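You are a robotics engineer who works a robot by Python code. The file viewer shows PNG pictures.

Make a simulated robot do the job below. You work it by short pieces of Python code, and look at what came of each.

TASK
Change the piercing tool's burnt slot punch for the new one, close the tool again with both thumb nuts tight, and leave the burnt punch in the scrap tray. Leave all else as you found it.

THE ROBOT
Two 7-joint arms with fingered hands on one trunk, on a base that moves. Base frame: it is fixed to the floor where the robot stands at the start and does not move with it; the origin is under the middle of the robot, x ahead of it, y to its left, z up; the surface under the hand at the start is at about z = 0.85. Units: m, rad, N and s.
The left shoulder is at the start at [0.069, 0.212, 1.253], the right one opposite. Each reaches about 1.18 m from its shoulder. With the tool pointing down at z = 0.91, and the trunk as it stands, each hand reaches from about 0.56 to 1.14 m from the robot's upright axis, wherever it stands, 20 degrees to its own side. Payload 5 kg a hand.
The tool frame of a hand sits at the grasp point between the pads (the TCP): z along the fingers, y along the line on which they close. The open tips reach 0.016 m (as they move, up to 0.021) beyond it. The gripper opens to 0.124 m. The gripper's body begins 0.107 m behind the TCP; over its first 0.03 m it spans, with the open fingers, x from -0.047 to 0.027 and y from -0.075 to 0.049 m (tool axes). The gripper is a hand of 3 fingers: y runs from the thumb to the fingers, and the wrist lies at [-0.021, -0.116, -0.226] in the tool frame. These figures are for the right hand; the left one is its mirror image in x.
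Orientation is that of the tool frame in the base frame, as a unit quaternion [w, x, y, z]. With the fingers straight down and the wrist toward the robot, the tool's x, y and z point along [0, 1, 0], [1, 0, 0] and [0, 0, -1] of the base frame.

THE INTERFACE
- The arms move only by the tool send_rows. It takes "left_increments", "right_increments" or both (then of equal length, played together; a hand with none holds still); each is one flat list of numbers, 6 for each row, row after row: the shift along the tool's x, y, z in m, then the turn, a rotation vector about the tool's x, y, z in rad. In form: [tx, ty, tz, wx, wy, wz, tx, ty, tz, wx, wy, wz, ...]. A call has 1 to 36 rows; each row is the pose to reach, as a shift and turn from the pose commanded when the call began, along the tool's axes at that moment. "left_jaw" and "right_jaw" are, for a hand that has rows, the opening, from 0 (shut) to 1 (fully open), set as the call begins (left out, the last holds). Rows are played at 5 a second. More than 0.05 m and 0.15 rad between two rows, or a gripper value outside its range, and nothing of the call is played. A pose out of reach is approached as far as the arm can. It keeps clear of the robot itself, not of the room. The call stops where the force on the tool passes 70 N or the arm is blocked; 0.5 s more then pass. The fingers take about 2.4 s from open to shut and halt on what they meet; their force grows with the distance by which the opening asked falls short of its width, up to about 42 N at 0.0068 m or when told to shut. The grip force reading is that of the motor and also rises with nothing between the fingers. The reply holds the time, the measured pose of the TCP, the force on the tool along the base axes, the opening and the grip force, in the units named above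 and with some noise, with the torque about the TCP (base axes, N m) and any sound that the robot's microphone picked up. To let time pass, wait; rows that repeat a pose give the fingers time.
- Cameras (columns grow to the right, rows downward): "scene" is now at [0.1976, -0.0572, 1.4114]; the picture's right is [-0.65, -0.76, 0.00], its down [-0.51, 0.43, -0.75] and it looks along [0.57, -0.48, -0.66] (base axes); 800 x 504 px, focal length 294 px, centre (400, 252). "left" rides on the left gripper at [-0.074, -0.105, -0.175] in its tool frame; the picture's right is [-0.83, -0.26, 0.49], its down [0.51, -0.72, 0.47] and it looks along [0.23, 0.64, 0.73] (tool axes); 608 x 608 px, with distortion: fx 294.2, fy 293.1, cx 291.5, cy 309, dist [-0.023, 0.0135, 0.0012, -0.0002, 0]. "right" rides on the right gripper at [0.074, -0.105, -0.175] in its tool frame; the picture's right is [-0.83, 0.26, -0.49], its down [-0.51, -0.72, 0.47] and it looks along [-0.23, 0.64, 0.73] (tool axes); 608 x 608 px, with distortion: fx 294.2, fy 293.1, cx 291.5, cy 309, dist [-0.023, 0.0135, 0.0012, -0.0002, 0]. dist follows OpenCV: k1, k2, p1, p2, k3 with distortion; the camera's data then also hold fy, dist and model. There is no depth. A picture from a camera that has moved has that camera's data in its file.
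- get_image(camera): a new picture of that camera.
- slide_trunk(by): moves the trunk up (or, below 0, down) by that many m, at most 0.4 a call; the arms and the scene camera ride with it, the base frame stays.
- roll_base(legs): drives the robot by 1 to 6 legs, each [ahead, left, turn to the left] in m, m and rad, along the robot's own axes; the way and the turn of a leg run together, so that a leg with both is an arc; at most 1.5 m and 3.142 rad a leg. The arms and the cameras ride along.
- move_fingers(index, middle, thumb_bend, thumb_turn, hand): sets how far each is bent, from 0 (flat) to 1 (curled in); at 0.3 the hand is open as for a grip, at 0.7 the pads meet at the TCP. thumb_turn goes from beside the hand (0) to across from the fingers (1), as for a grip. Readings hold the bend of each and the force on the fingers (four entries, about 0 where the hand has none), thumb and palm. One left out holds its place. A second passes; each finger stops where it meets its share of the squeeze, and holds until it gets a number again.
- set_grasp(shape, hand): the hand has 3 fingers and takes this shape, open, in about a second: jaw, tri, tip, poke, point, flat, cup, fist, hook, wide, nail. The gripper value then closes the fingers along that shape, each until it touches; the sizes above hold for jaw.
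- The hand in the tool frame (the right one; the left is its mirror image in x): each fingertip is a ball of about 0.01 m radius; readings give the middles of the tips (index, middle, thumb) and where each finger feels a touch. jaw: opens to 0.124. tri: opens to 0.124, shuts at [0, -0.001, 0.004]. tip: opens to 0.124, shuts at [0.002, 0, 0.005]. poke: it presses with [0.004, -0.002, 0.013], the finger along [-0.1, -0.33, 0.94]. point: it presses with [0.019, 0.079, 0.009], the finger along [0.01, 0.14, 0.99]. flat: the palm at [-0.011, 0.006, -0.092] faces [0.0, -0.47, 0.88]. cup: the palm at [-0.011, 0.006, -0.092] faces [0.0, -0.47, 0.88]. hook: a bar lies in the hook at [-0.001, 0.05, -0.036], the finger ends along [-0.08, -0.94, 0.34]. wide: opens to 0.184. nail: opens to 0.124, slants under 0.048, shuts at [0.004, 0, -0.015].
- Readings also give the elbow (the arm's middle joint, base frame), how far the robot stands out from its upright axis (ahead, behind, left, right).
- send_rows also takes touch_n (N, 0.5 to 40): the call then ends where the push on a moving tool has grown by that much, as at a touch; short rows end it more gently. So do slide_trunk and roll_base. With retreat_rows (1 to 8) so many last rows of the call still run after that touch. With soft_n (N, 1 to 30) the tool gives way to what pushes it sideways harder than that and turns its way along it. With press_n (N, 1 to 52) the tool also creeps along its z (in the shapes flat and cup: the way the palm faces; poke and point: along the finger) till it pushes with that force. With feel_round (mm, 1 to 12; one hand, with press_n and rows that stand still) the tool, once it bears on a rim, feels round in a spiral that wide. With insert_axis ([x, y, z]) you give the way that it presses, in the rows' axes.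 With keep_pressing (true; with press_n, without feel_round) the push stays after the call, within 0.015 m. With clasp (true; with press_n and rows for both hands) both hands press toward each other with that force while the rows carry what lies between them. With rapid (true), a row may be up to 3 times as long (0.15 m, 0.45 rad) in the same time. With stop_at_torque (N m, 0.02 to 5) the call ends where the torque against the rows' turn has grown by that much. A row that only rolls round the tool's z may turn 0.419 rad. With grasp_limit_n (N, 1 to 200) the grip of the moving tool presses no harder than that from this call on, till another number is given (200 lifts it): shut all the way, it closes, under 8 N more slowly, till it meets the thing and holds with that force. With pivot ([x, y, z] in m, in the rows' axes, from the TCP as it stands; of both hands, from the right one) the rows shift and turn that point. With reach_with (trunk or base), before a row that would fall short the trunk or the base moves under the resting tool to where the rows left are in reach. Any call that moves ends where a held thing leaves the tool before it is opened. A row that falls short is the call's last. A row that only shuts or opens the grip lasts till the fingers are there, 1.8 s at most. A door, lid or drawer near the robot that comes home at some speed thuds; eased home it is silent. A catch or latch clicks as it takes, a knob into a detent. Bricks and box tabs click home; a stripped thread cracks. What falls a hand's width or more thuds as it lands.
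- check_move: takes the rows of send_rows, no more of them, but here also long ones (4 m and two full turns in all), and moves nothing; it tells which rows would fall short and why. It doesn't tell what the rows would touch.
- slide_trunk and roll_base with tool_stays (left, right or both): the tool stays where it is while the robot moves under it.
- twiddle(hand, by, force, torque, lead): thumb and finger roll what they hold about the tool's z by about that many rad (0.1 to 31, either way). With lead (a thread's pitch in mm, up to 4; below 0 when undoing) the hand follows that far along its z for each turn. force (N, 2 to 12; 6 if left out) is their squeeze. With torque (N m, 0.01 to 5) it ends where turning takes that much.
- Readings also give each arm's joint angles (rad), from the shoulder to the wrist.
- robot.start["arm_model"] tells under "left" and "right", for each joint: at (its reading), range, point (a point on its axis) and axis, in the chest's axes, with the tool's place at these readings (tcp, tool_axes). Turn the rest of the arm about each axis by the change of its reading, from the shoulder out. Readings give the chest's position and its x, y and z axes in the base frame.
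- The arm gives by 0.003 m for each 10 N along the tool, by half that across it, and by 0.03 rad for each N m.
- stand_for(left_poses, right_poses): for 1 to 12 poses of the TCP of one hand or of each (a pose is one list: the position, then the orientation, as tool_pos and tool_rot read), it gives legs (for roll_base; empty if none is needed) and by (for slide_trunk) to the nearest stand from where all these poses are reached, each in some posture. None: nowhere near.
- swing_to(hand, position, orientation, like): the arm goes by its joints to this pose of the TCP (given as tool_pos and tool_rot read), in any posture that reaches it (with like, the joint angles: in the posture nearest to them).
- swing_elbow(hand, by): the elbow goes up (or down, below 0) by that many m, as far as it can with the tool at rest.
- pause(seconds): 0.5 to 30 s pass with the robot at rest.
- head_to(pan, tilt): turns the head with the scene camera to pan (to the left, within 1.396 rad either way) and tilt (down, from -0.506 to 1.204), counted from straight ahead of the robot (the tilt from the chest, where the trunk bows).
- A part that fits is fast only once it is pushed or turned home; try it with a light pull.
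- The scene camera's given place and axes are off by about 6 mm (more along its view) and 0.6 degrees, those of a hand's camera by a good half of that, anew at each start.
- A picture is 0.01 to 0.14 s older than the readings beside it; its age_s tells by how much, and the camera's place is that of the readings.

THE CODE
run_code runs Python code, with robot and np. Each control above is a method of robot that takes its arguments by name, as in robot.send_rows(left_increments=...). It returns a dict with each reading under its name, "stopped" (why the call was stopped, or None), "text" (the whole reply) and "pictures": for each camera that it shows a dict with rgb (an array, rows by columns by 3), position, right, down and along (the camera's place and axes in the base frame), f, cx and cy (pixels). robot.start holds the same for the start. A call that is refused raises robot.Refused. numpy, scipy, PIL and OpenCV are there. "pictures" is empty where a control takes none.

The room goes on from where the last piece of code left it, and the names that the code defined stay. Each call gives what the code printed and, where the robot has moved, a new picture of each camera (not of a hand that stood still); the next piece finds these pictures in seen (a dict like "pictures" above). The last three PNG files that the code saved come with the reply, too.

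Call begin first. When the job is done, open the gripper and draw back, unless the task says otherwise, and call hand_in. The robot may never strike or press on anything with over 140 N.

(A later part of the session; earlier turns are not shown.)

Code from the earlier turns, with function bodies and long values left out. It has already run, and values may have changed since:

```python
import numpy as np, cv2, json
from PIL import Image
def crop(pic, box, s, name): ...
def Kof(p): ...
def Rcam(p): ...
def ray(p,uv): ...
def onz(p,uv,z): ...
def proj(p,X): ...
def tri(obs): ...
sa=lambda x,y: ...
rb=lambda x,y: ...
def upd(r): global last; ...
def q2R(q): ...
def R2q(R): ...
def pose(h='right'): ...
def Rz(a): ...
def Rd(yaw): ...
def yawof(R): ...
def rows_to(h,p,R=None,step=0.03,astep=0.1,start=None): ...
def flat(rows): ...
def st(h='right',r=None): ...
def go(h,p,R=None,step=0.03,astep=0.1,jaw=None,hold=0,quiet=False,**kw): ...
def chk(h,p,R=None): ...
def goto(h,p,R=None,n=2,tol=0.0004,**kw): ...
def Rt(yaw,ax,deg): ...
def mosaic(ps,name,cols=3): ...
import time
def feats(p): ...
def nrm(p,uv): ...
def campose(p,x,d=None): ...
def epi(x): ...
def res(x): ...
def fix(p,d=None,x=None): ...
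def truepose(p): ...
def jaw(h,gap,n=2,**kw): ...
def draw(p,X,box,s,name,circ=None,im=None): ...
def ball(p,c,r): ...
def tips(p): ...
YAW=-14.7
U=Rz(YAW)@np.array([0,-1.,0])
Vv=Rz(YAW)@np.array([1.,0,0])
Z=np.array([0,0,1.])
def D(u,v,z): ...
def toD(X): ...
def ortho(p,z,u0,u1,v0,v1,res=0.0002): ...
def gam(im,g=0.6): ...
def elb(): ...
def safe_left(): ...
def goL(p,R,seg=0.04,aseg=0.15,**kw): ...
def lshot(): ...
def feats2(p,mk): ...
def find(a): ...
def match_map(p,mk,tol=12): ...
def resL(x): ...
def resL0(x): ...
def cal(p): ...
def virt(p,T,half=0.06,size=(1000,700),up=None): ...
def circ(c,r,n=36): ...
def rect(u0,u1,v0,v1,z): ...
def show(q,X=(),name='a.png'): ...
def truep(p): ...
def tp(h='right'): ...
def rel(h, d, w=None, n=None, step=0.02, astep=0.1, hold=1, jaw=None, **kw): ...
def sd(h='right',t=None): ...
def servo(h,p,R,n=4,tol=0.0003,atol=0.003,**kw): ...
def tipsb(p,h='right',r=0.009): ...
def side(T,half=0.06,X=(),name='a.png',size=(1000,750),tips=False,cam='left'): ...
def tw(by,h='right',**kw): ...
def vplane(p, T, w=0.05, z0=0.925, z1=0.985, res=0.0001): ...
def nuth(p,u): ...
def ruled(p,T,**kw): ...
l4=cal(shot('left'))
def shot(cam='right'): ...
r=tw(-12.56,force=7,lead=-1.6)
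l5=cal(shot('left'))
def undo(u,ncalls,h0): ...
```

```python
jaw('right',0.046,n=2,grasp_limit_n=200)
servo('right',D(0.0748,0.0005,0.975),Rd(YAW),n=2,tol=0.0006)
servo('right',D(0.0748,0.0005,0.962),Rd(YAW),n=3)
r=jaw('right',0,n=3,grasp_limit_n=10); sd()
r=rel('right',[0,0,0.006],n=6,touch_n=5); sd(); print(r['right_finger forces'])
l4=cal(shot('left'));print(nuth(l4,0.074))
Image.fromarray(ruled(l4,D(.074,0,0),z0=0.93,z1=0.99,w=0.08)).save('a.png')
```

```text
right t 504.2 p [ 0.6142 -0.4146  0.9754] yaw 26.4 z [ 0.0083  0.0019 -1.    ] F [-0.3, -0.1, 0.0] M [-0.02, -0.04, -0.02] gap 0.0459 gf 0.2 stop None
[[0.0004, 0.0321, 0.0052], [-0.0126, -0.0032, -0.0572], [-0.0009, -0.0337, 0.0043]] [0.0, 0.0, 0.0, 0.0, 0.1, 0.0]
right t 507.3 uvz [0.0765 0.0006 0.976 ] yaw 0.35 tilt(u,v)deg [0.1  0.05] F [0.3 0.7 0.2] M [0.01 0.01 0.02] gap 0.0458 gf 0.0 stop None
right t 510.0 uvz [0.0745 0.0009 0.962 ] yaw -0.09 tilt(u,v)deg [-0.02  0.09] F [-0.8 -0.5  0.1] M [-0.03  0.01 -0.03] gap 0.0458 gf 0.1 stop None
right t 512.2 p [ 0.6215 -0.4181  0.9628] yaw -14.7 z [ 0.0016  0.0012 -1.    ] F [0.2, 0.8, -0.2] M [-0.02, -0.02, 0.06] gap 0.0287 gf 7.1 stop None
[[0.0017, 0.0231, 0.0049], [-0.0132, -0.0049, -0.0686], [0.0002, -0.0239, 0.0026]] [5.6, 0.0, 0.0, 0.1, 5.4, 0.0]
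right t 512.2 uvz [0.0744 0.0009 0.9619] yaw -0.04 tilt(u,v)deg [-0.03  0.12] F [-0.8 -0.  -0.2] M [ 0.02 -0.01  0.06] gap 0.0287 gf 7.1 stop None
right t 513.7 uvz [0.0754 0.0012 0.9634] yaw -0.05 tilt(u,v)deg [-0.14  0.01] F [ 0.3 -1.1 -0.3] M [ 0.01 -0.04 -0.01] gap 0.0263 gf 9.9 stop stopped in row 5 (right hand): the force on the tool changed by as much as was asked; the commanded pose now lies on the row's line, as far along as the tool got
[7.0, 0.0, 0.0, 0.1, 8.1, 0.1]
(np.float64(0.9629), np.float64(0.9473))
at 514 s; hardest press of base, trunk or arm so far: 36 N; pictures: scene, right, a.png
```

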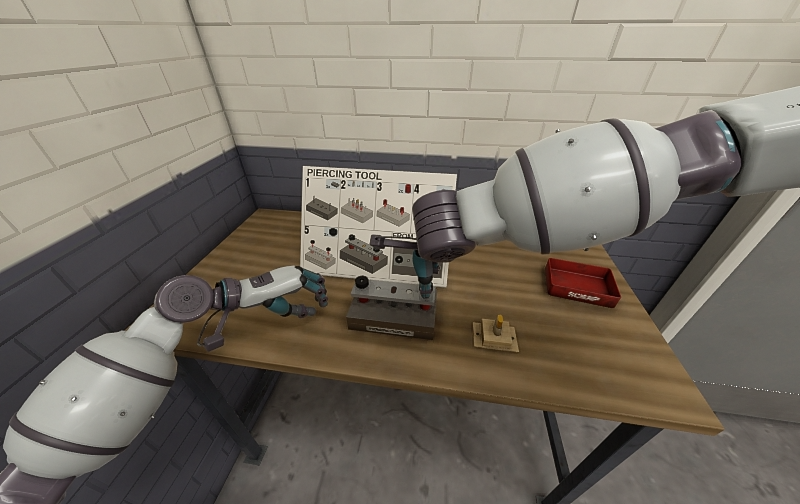

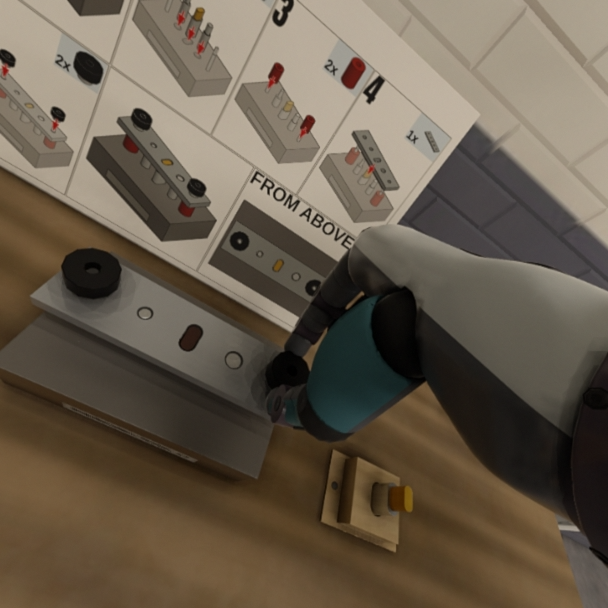

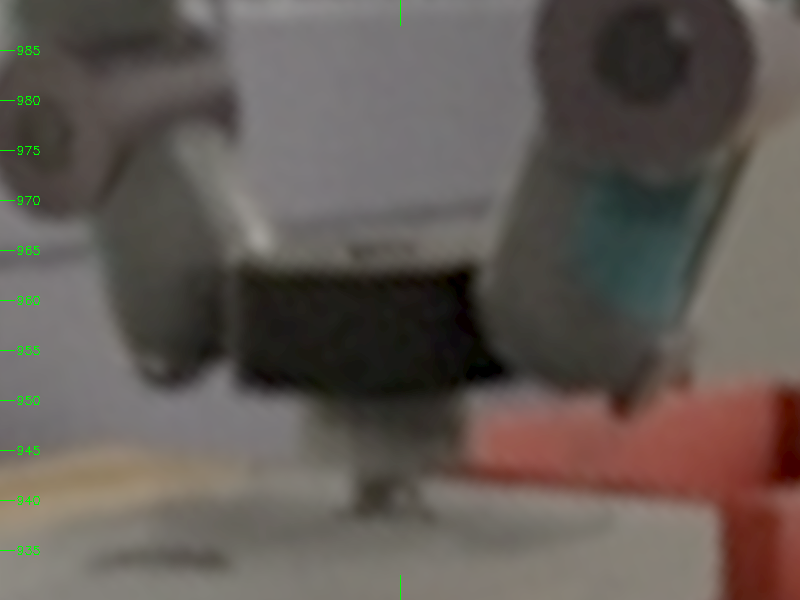

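```python
r=jaw('right',0,n=2,grasp_limit_n=15); sd()
def mf(h='right'):
    r=upd(robot.pause(seconds=0.6)); f=np.array(r[h+'_mean force']); return np.round([f@U,f@Vv,f[2]],2)
ims=[]
for i in range(4):
    r=rel('right',[0,0,0.0004],[0,0,0.2],n=2,hold=1,pivot=[0.001,-0.0005,0.004],stop_at_torque=0.3); s_=r['stopped']
    print(mf(),s_); sd()
    p=cal(shot()); ims.append(gam(ortho(p,0.9655,0.05,0.10,-0.025,0.025,0.00014),0.45))
l=cal(shot('left'));print(nuth(l,0.074))
Image.fromarray(np.hstack(ims)).save('b.png')
Image.fromarray(ruled(l,D(.074,0,0),z0=0.93,z1=0.99,w=0.08)).save('a.png')
```

```text
right t 514.3 p [ 0.6207 -0.4164  0.9633] yaw -14.7 z [ 0.0004  0.0028 -1.    ] F [-0.5, 0.2, -0.1] M [0.02, 0.03, 0.0] gap 0.0271 gf 15.2 stop None
[[0.0016, 0.0222, 0.0049], [-0.0129, -0.0028, -0.0709], [0.0003, -0.0229, 0.0029]] [13.1, 0.0, 0.0, 0.0, 13.9, 0.0]
right t 514.3 uvz [0.0756 0.0011 0.9631] yaw -0.06 tilt(u,v)deg [-0.13  0.02] F [-0.1 -0.5 -0.1] M [-0.03  0.01  0.  ] gap 0.0271 gf 15.2 stop None
[ 2.9  -4.01 -0.18] None
right t 515.7 uvz [0.0747 0.0031 0.9633] yaw 11.44 tilt(u,v)deg [0.27 0.02] F [ 2.7 -5.2  0.3] M [-0.07 -0.03 -0.01] gap 0.0266 gf 14.6 stop None
[ 1.71 -2.39 -0.29] None
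right t 517.0 uvz [0.0754 0.0022 0.9653] yaw 22.87 tilt(u,v)deg [-0.23  0.1 ] F [ 2.2 -2.4 -1. ] M [-0.05 -0.02  0.03] gap 0.0266 gf 15.0 stop None
[ 1.28 -1.04 -0.5 ] None
right t 518.6 uvz [0.0748 0.0015 0.9642] yaw 34.36 tilt(u,v)deg [0.05 0.09] F [ 2.  -1.4  1. ] M [-0.04 -0.04  0.01] gap 0.0266 gf 14.8 stop None
[ 1.86 -0.82 -1.13] None
right t 520.0 uvz [0.0742 0.0025 0.9646] yaw 45.67 tilt(u,v)deg [-0.13  0.05] F [ 1.6 -0.6 -0.7] M [-0.02 -0.04 -0.04] gap 0.0266 gf 14.8 stop None
(np.float64(0.9642), np.float64(0.95))
at 520 s; hardest press of base, trunk or arm so far: 36 N; pictures: scene, right, b.png, a.png
```

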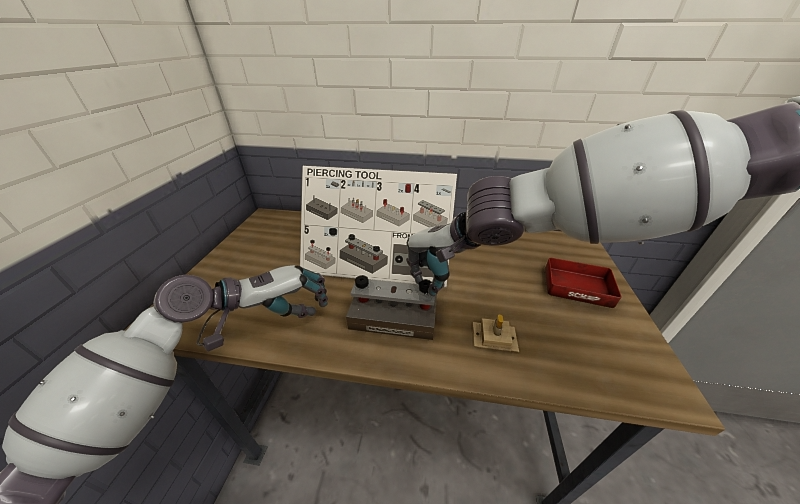

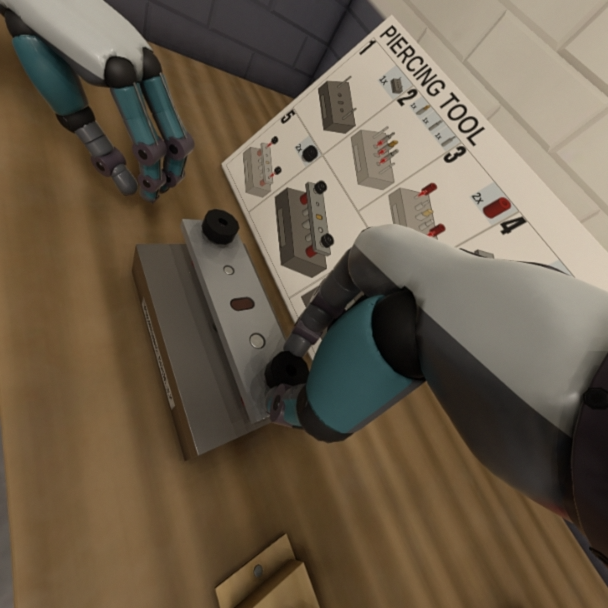

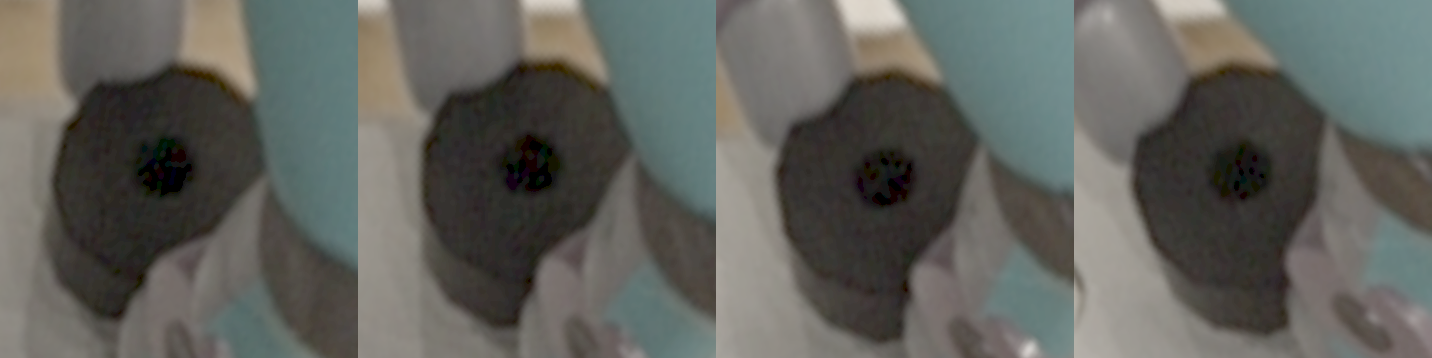

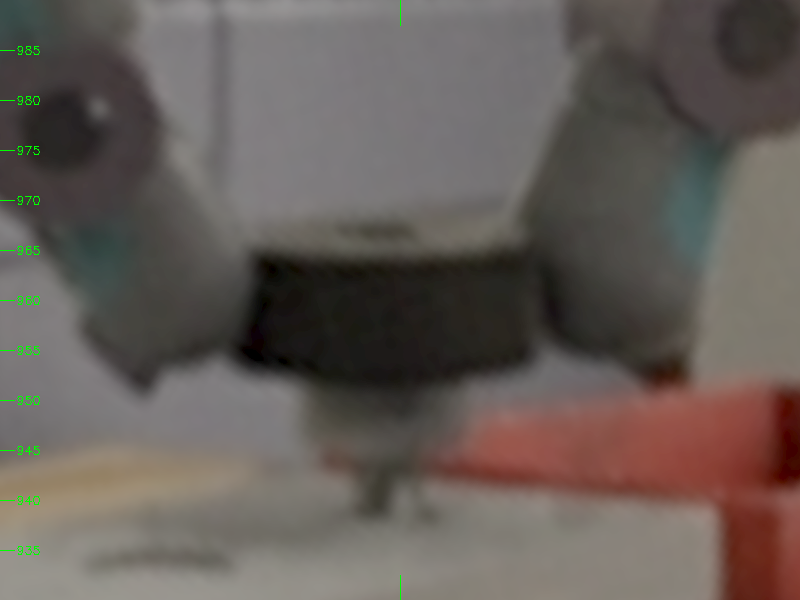

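```python
for i in range(8):
    f=mf()
    lat=np.clip(f[:2]*0.0002,-0.0006,0.0006)
    r=rel('right',lat[0]*U+lat[1]*Vv+0.0025*Z,n=2,touch_n=5); sd()
    if r['stopped']: break
l=cal(shot('left'));print(nuth(l,0.074))
Image.fromarray(ruled(l,D(.074,0,0),z0=0.93,z1=1.0,w=0.08)).save('a.png')
```

```text
right t 521.4 uvz [0.0736 0.0031 0.9658] yaw 45.68 tilt(u,v)deg [-0.3  0.1] F [ 0.9 -0.2 -1.2] M [-0.05  0.01 -0.02] gap 0.0266 gf 15.4 stop None
right t 522.8 uvz [0.0748 0.0032 0.9685] yaw 45.62 tilt(u,v)deg [-0.23  0.01] F [ 1.3 -0.8 -0.5] M [-0.   -0.03  0.01] gap 0.0266 gf 14.8 stop None
right t 524.2 uvz [0.0739 0.0012 0.972 ] yaw 45.65 tilt(u,v)deg [-0.18  0.09] F [ 0.6  0.2 -1.2] M [ 0.    0.02 -0.02] gap 0.0266 gf 15.0 stop None
right t 525.6 uvz [0.0738 0.0008 0.9745] yaw 45.72 tilt(u,v)deg [-0.19  0.04] F [ 0.1 -0.1 -1.3] M [-0.01 -0.01  0.01] gap 0.0235 gf 15.5 stop None
right t 527.1 uvz [0.0736 0.0026 0.978 ] yaw 45.70 tilt(u,v)deg [-0.16  0.13] F [-0.5  0.6 -1. ] M [ 0.01 -0.02  0.01] gap 0.0239 gf 14.9 stop None
right t 528.5 uvz [0.0729 0.0021 0.9808] yaw 45.68 tilt(u,v)deg [-0.24  0.07] F [-1.2  0.9 -1.3] M [ 0.03 -0.01  0.  ] gap 0.0264 gf 14.8 stop None
right t 529.9 uvz [0.0738 0.0027 0.9821] yaw 45.67 tilt(u,v)deg [-0.17  0.1 ] F [-0.3  0.2 -0.3] M [-0.    0.01  0.04] gap 0.0264 gf 14.9 stop None
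right t 531.3 uvz [0.0741 0.0028 0.9841] yaw 45.73 tilt(u,v)deg [-0.24  0.1 ] F [0.3 0.3 0. ] M [-0.01 -0.   -0.03] gap 0.0264 gf 14.5 stop None
(np.float64(0.9847), np.float64(0.9716))
at 531 s; hardest press of base, trunk or arm so far: 36 N; pictures: scene, right, a.png
```

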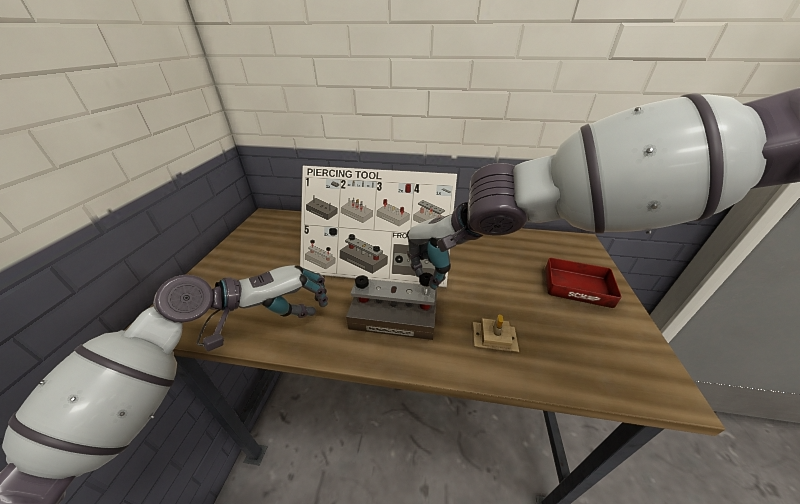

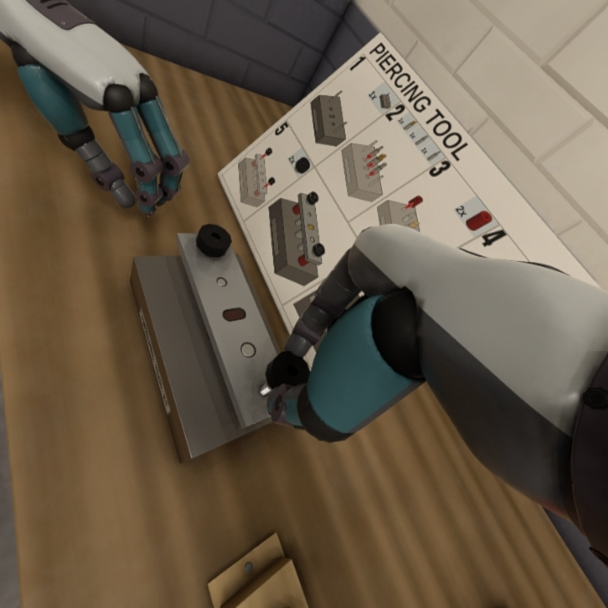

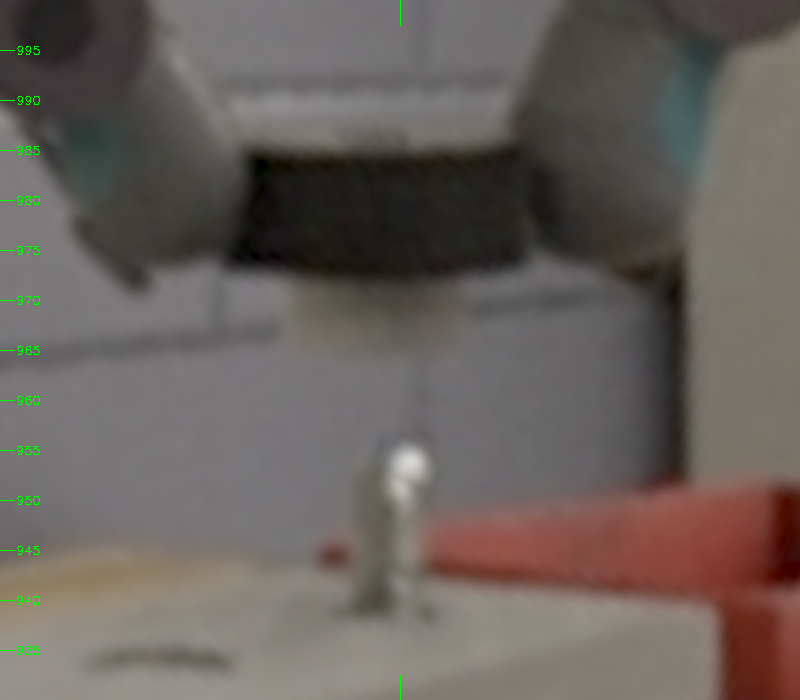

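```python
R45=Rd(YAW+40)
go('right',D(0.074,0,1.0),R45,hold=0,quiet=True)
go('right',D(0.155,-0.10,1.0),R45,quiet=True); elb()
servo('right',D(0.155,-0.10,0.885),R45,n=2,tol=0.001)
side(D(0.155,-0.10,0.875),0.05,name='a.png',size=(800,600))
r=rel('right',-0.018*Z,n=18,touch_n=2); sd(); print(mf())
side(D(0.155,-0.10,0.875),0.05,name='b.png',size=(800,600));
```

```text
elbows (u,v,z): L [-0.4167 -0.5985  0.9162] R [ 0.6541 -0.2635  1.3727] qL [0.838, 0.682, -0.368, 1.834, 1.475, -0.904, -0.693] qR [-0.55, 2.075, 0.846, 2.361, 1.014, -0.826, 1.061]
right t 536.3 uvz [ 0.1529 -0.101   0.8873] yaw 39.58 tilt(u,v)deg [-0.07  0.04] F [ 0.3 -0.3 -1. ] M [-0.01  0.02  0.03] gap 0.0254 gf 15.2 stop None
right t 540.2 uvz [ 0.1511 -0.0997  0.8713] yaw 39.55 tilt(u,v)deg [-0.07  0.02] F [-0.3  0.4 -0.4] M [-0.01 -0.01  0.04] gap 0.024 gf 14.4 stop stopped in row 17 (right hand): the force on the tool changed by as much as was asked; the commanded pose now lies on the row's line, as far along as the tool got
[-0.05  0.04  0.41]
at 541 s; hardest press of base, trunk or arm so far: 36 N; pictures: scene, right, a.png, b.png
```

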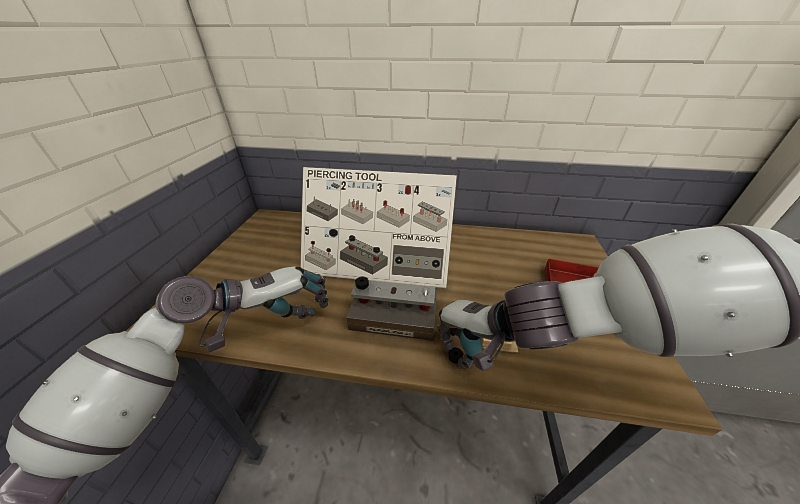

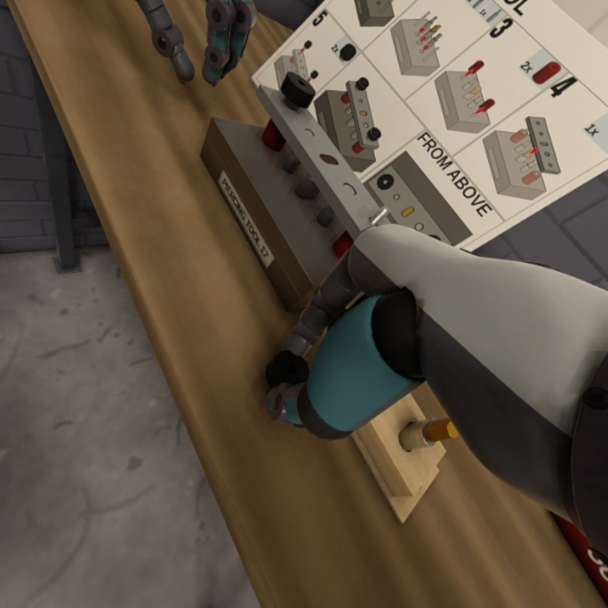

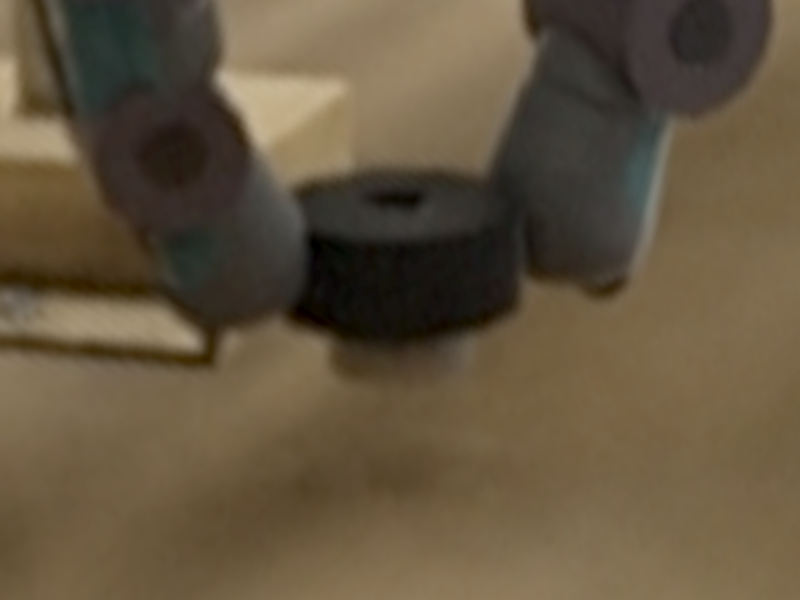

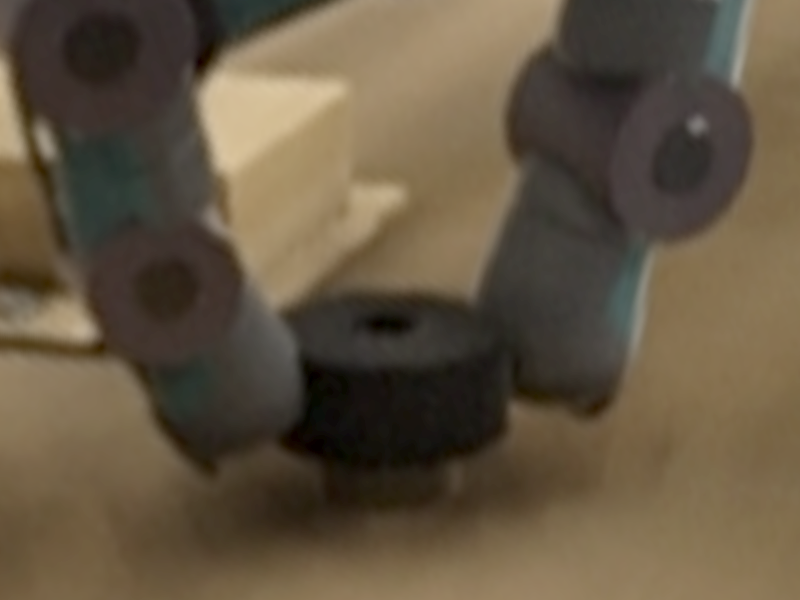

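```python
jaw('right',0.040,n=2)
rel('right',0.03*Z,step=0.01); sd()
nutA_pic=cal(shot())
rel('right',0.10*Z); sd()
c=chk('right',D(-0.074,0,1.0),Rd(YAW))
c=chk('right',D(-0.074,0,1.0),Rd(YAW+40))
nutA_pic2=cal(shot())
Image.fromarray(gam(np.hstack([ortho(k,0.874,0.12,0.18,-0.13,-0.07,0.00012) for k in (nutA_pic,nutA_pic2)]),0.45)).save('b.png')
```

```text
right t 542.4 p [ 0.5042 -0.4655  0.8719] yaw 24.9 z [ 0.0011  0.0017 -1.    ] F [-1.0, -0.3, -0.6] M [0.0, -0.02, 0.01] gap 0.039 gf 0.0 stop None
[[0.0012, 0.0302, 0.0044], [-0.0117, -0.0039, -0.0587], [-0.0001, -0.0322, 0.0043]] [0.0, 0.0, 0.0, 0.1, 0.0, 0.0]
right t 543.6 uvz [ 0.1522 -0.0999  0.9008] yaw 39.54 tilt(u,v)deg [-0.13  0.02] F [ 0.5  0.  -0.8] M [ 0.02 -0.    0.01] gap 0.039 gf 0.1 stop None
right t 545.5 uvz [ 0.1518 -0.0997  1.0021] yaw 39.61 tilt(u,v)deg [-0.09 -0.03] F [-0.4  0.9  0.7] M [-0.03 -0.01 -0.02] gap 0.039 gf 0.1 stop None
right hand would fall short: row 6, 7 (row 6: joint 1, 2 at its end (1 is at the shoulder); short by 0.003 m and 0.0 rad; another posture of the arm reaches the last pose; with reach_with the robot looks for a place from which the rows are in reach)
right fingertips at the last pose, as now bent (base frame): [[0.684, -0.28, 0.994], [0.648, -0.284, 1.056], [0.624, -0.265, 0.995]]
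every row is in reach
right fingertips at the last pose, as now bent (base frame): [[0.681, -0.259, 0.994], [0.656, -0.286, 1.056], [0.626, -0.287, 0.995]]
at 546 s; hardest press of base, trunk or arm so far: 36 N; pictures: scene, right, b.png
```

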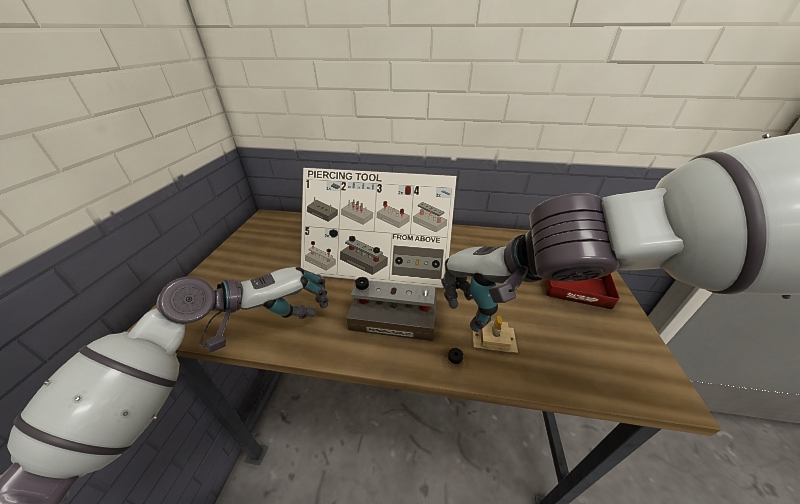

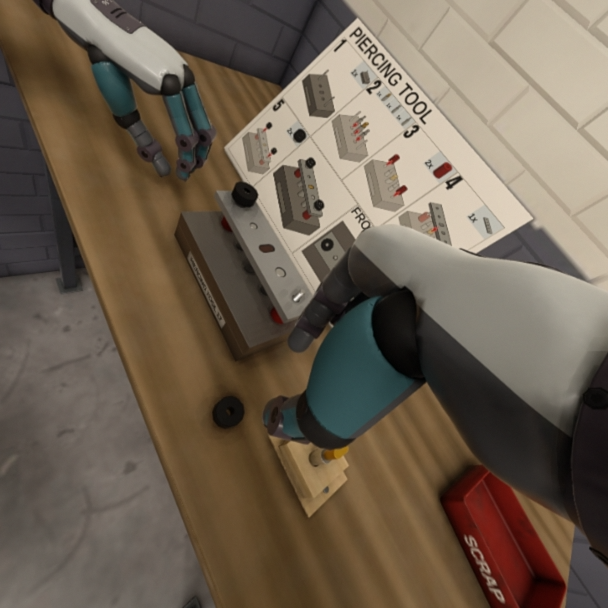

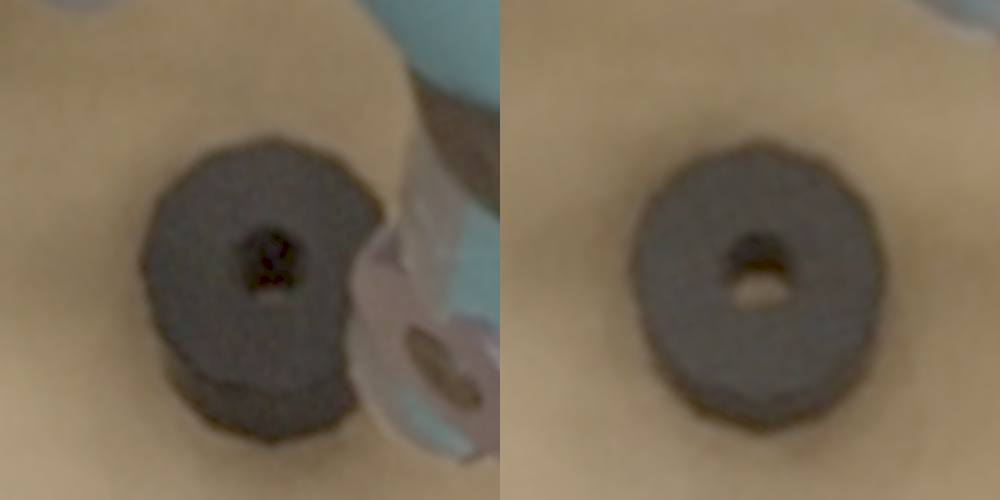

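```python
r=upd(robot.swing_elbow(hand='right',by=-0.15)); print(r['stopped']); elb()
c=chk('right',D(-0.074,0,1.0),R45)
def nut_tcp(u,v,z,R): return D(u,v,z)-R@np.array([0.001,-0.0007,0.004])
go('right',D(-0.074,0,1.0),R45,jaw=0.046/0.124); elb()
servo('right',nut_tcp(-0.074,0,0.975,R45),R45,n=2,tol=0.0006)
servo('right',nut_tcp(-0.074,0,0.9525,R45),R45,n=3)
l=cal(shot('left'));print(nuth(l,-0.074))
Image.fromarray(ruled(l,D(-.074,0,0),z0=0.93,z1=1.0,w=0.08)).save('a.png')
```

```text
None
elbows (u,v,z): L [-0.4134 -0.5993  0.9192] R [ 0.6741 -0.262   1.2536] qL [0.827, 0.679, -0.37, 1.826, 1.477, -0.902, -0.703] qR [-1.131, 1.983, 1.497, 2.349, 1.028, -1.066, 0.895]
every row is in reach
right fingertips at the last pose, as now bent (base frame): [[0.682, -0.26, 0.994], [0.657, -0.287, 1.056], [0.626, -0.288, 0.995]]
right t 550.4 p [ 0.6559 -0.2732  0.9979] yaw 25.3 z [-0.0044  0.0004 -1.    ] F [0.3, 0.7, -0.1] M [-0.01, 0.01, 0.03] gap 0.0436 gf 0.0 stop None
elbows (u,v,z): L [-0.4179 -0.5965  0.9166] R [ 0.444  -0.1286  1.3351] qL [0.831, 0.681, -0.368, 1.829, 1.475, -0.904, -0.7] qR [-0.908, 2.564, 1.234, 1.897, 1.093, -0.929, 1.093]
right t 552.6 uvz [-0.0727 -0.0002  0.9794] yaw 40.07 tilt(u,v)deg [ 0.07 -0.18] F [ 0.   0.  -0.1] M [-0.04 -0.02  0.  ] gap 0.0436 gf 0.0 stop None
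right t 555.0 uvz [-0.0743 -0.0002  0.9574] yaw 40.00 tilt(u,v)deg [ 0.09 -0.2 ] F [-0.3 -0.4 -0.2] M [-0.02 -0.01  0.01] gap 0.0436 gf 0.1 stop None
(np.float64(0.9565), np.float64(0.9374))
at 555 s; hardest press of base, trunk or arm so far: 36 N; pictures: scene, right, a.png
```

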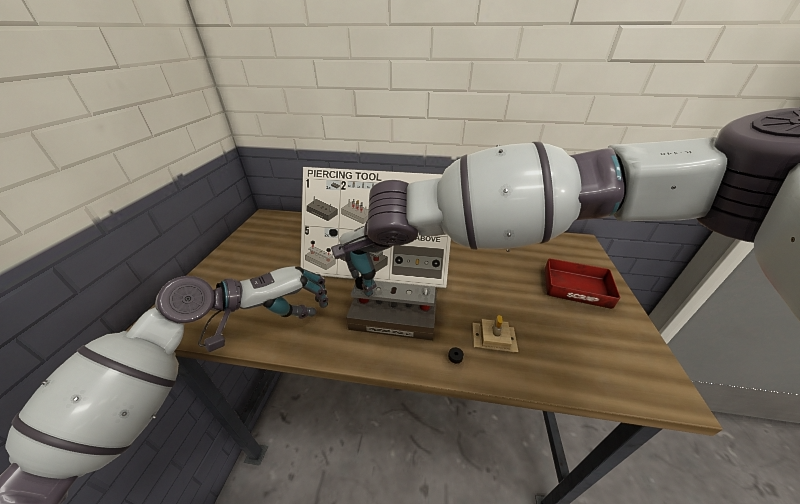

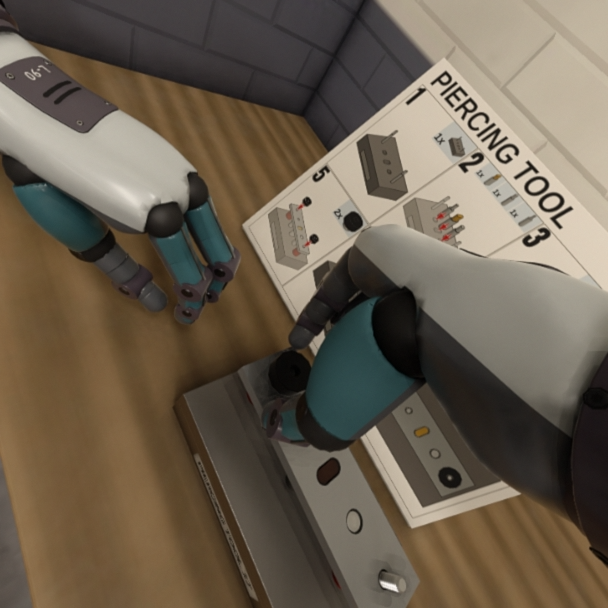

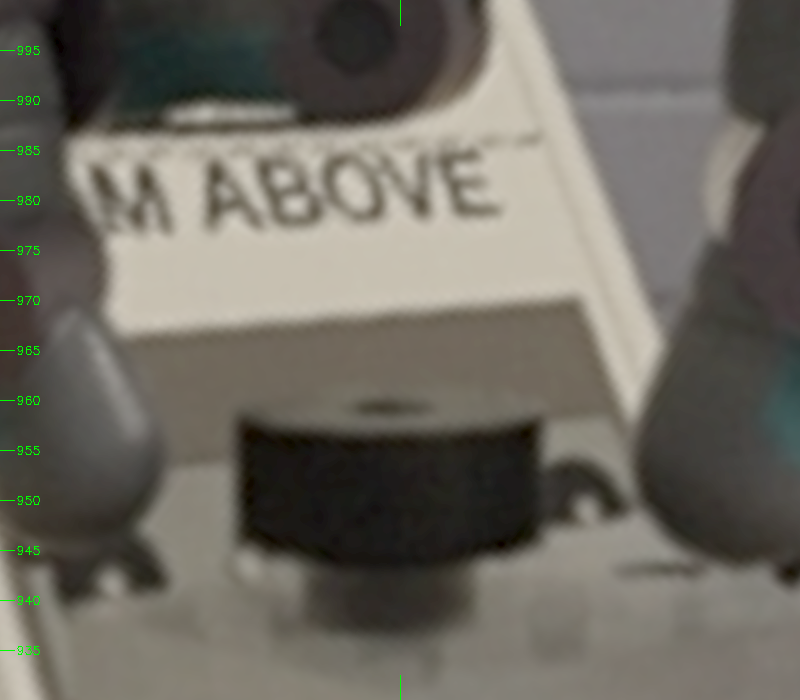

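```python
ims=[]; hL=0.9565
for i in range(2):
    t0=time.time()
    r=tw(-6.3,force=10)
    l=cal(shot('left')); hh=nuth(l,-0.074); print(hh,round(time.time()-t0),r['right_fingertips']); ims.append(ruled(l,D(-.074,0,0),z0=0.93,z1=0.99,w=0.06))
    if r['stopped'] or hh[0]-hL<0.0005: break
    hL=hh[0]
    servo('right',nut_tcp(-0.074,0,hL-0.004,R45),R45,n=2,tol=0.0006)
Image.fromarray(np.hstack(ims)).save('a.png')
```

```text
['fingers rolled: -6.283', 'strokes: 10'] [0.87, 0.93, 0.19]
right t 578.1 uvz [-0.0739  0.0001  0.9579] yaw 40.04 tilt(u,v)deg [-0.  -0.2] F [0.3 0.1 0.2] M [ 0.02  0.01 -0.03] gap 0.0329 gf 0.1 stop None
(np.float64(0.9586), np.float64(0.9403)) 34 [[0.0042, 0.0278, 0.0061], [-0.0122, -0.0042, -0.0609], [-0.0021, -0.027, 0.0037]]
right t 579.6 uvz [-0.0739  0.0012  0.9583] yaw 39.98 tilt(u,v)deg [-0.09  0.28] F [ 0.4  0.5 -0.4] M [-0.01 -0.   -0.01] gap 0.0324 gf 0.1 stop None
['fingers rolled: -6.266', 'strokes: 10'] [0.85, 0.34, -0.02]
right t 602.8 uvz [-0.0736  0.001   0.9588] yaw 39.95 tilt(u,v)deg [0.05 0.28] F [-0.2 -0.1 -0.2] M [-0.    0.01  0.  ] gap 0.0326 gf 0.0 stop None
(np.float64(0.9606), np.float64(0.9428)) 40 [[0.0049, 0.0258, 0.0064], [-0.0122, -0.0042, -0.061], [-0.0032, -0.0281, 0.0035]]
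right t 605.0 uvz [-0.0729  0.0017  0.9612] yaw 40.02 tilt(u,v)deg [-0.38 -0.3 ] F [0.2 0.4 0.6] M [-0.03  0.    0.01] gap 0.0372 gf 0.1 stop None
at 605 s; hardest press of base, trunk or arm so far: 36 N; pictures: scene, right, a.png
```

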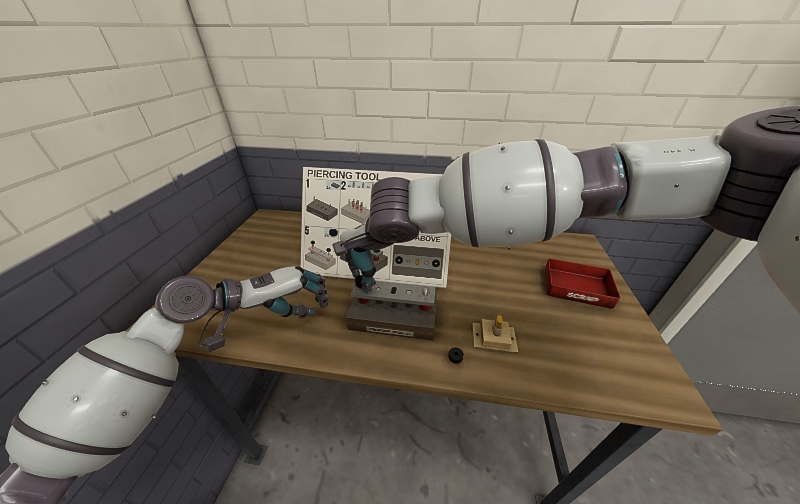

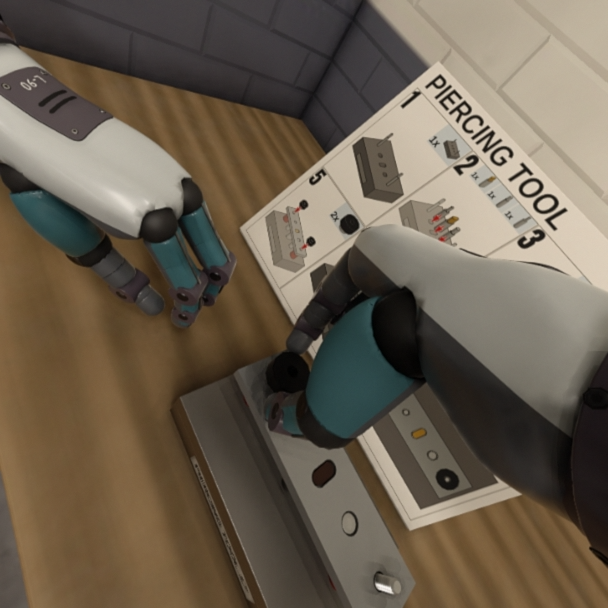

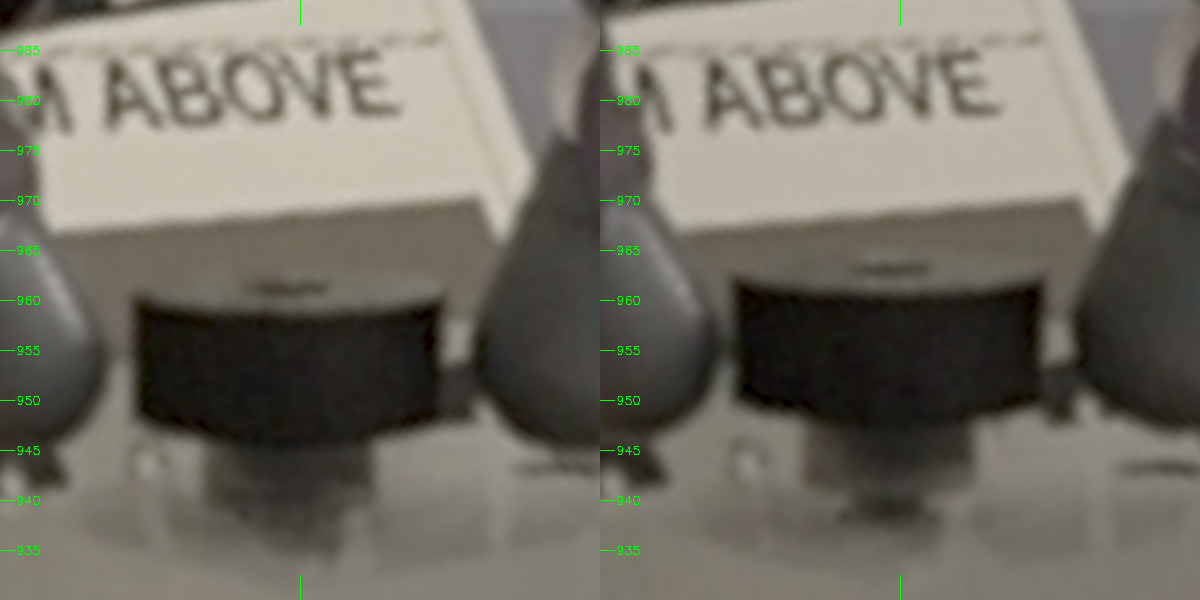

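```python
ims=[]
for by in (-6.3,-4.0):
    r=tw(by,force=8)
    l=cal(shot('left')); hh=nuth(l,-0.074); print(hh); ims.append(ruled(l,D(-.074,0,0),z0=0.93,z1=0.99,w=0.06))
    if r['stopped'] or hh[0]-hL<0.0005: break
    hL=hh[0]
    servo('right',nut_tcp(-0.074,0,hL-0.004,R45),R45,n=2,tol=0.0006)
Image.fromarray(np.hstack(ims)).save('a.png')
```

```text
['fingers rolled: -6.353', 'strokes: 11'] [-0.33, 0.1, 0.02]
right t 629.6 uvz [-0.0729  0.0014  0.961 ] yaw 39.99 tilt(u,v)deg [-0.37 -0.29] F [ 0.1 -0.1  0.4] M [-0.01  0.03 -0.02] gap 0.0372 gf 0.0 stop None
(np.float64(0.9618), np.float64(0.9448))
right t 631.2 uvz [-0.075   0.0017  0.962 ] yaw 40.05 tilt(u,v)deg [-0.04  0.31] F [-0.6  0.4  0. ] M [-0.   -0.02  0.01] gap 0.0356 gf 0.1 stop None
['fingers rolled: -3.944', 'strokes: 9'] [-1.14, -0.42, 0.14]
right t 652.1 uvz [-0.075   0.0016  0.962 ] yaw 40.06 tilt(u,v)deg [-0.03  0.29] F [-0.1  0.1  0. ] M [-0.03 -0.02  0.  ] gap 0.0366 gf 0.1 stop None
(np.float64(0.9617), np.float64(0.9442))
at 652 s; hardest press of base, trunk or arm so far: 36 N; pictures: scene, a.png
```

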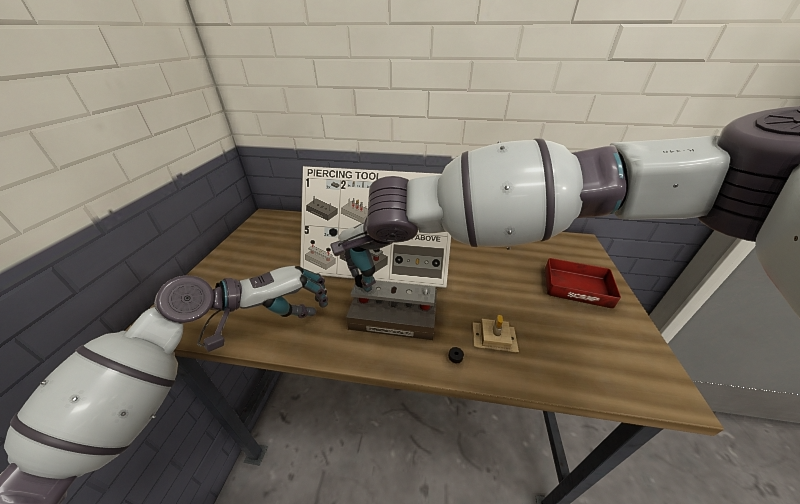

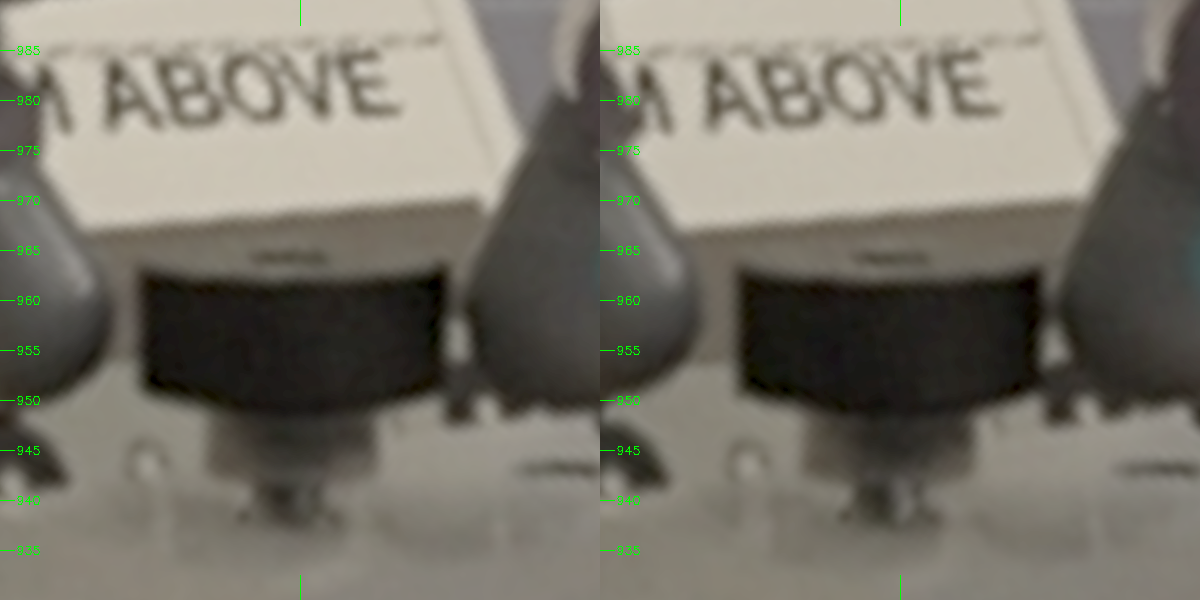

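```python
R25=Rd(YAW+30)
jaw('right',0.042,n=1)
servo('right',nut_tcp(-0.074,0,0.9575,R25),R25,n=3)
r=jaw('right',0,n=4,grasp_limit_n=15); sd(); print(mf())
for i in range(10):
    f=mf(); print(f)
    if f[2]<-6: break
    lat=np.clip(f[:2]*0.0002,-0.0006,0.0006)
    if i<4: r=rel('right',lat[0]*U+lat[1]*Vv+0.0008*Z,[0,0,0.1],n=2,pivot=[0.001,-0.0005,0.004])
    else: r=rel('right',lat[0]*U+lat[1]*Vv+0.003*Z,n=2,touch_n=5)
    sd()
    if r['stopped']: break
l=cal(shot('left'));print(nuth(l,-0.074))
Image.fromarray(ruled(l,D(-.074,0,0),z0=0.93,z1=1.0,w=0.08)).save('a.png')
```

```text
right t 652.7 p [ 0.6591 -0.2725  0.9633] yaw 25.4 z [ 0.0045 -0.0004 -1.    ] F [0.4, 0.0, 0.2] M [0.02, -0.04, 0.01] gap 0.0424 gf 0.0 stop None
[[0.0007, 0.0288, 0.0052], [-0.0124, -0.0039, -0.0573], [-0.0002, -0.0307, 0.0035]] [0.0, 0.0, 0.0, 0.0, 0.0, 0.0]
right t 655.4 uvz [-0.0737  0.0015  0.9605] yaw 29.90 tilt(u,v)deg [0.03 0.36] F [-0.2  1.6  1. ] M [-0.01  0.03 -0.01] gap 0.0431 gf 0.1 stop None
right t 657.4 p [ 0.6585 -0.2724  0.9622] yaw 15.1 z [ 0.0028  0.0004 -1.    ] F [-0.3, -0.5, -0.1] M [-0.03, -0.04, -0.07] gap 0.0273 gf 15.2 stop None
[[0.0022, 0.0219, 0.0055], [-0.0124, -0.0039, -0.0667], [0.0005, -0.0237, 0.003]] [12.3, 0.0, 0.0, 0.0, 11.9, 0.1]
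right t 657.4 uvz [-0.0738  0.0016  0.961 ] yaw 29.81 tilt(u,v)deg [0.   0.45] F [ 0.6 -0.2 -0.1] M [ 0.05 -0.02 -0.07] gap 0.0273 gf 15.2 stop None
[0.09 0.64 0.04]
[-0.16 -0.05  0.14]
right t 659.5 uvz [-0.0738  0.0018  0.9611] yaw 35.28 tilt(u,v)deg [0.03 0.41] F [ 0.2 -0.  -0.2] M [ 0.04  0.01 -0.13] gap 0.027 gf 15.2 stop None
[-0.06 -0.32 -0.14]
right t 661.1 uvz [-0.075   0.0008  0.965 ] yaw 41.21 tilt(u,v)deg [-0.01  0.52] F [-1.3 -2.1 -0.6] M [-0.04 -0.01 -0.02] gap 0.0269 gf 14.2 stop None
[-1.16 -1.99 -0.23]
right t 662.7 uvz [-0.0756  0.0011  0.9631] yaw 46.94 tilt(u,v)deg [-0.12  0.49] F [ 0.7 -2.5 -0.1] M [-0.01 -0.01  0.  ] gap 0.0271 gf 15.0 stop None
[ 0.06 -3.02 -0.35]
right t 664.4 uvz [-0.075   0.0002  0.9643] yaw 52.65 tilt(u,v)deg [-0.07  0.36] F [ 0.3 -0.1 -0.8] M [0. 0. 0.] gap 0.0281 gf 6.8 stop None
[ 0.59 -0.59 -0.09]
right t 665.8 uvz [-0.0746  0.0013  0.9667] yaw 53.18 tilt(u,v)deg [-0.09  0.39] F [ 0.1 -0.3 -1.1] M [-0.01 -0.02  0.01] gap 0.0275 gf 6.9 stop None
[-0.01  0.02 -0.68]
right t 667.2 uvz [-0.077   0.0008  0.9699] yaw 53.10 tilt(u,v)deg [-0.23  0.41] F [-0.5  0.2 -0.6] M [-0.02 -0.04  0.  ] gap 0.0275 gf 6.6 stop None
[-0.12 -0.14 -0.67]
right t 669.0 uvz [-0.0749  0.0011  0.9737] yaw 53.08 tilt(u,v)deg [-0.12  0.4 ] F [-0.3 -0.9 -1.1] M [-0.02 -0.01  0.  ] gap 0.0251 gf 15.3 stop None
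[-0.05  0.12 -0.54]
right t 670.4 uvz [-0.0764  0.      0.9761] yaw 53.16 tilt(u,v)deg [-0.15  0.38] F [ 0.4 -0.4 -0.4] M [-0.    0.04  0.  ] gap 0.0257 gf 14.8 stop None
[ 0.1   0.17 -0.66]
right t 671.8 uvz [-0.0753  0.0005  0.979 ] yaw 53.13 tilt(u,v)deg [-0.2   0.41] F [ 0.3 -0.2 -1.4] M [ 0.01  0.   -0.03] gap 0.0257 gf 14.6 stop None
[ 0.02 -0.21 -0.88]
right t 673.1 uvz [-0.0753  0.0006  0.9832] yaw 53.16 tilt(u,v)deg [-0.14  0.39] F [ 0.2  0.5 -1.9] M [-0.02 -0.01  0.02] gap 0.0258 gf 15.4 stop None
(np.float64(0.9845), np.float64(0.9713))
at 673 s; hardest press of base, trunk or arm so far: 36 N; pictures: scene, right, a.png
```

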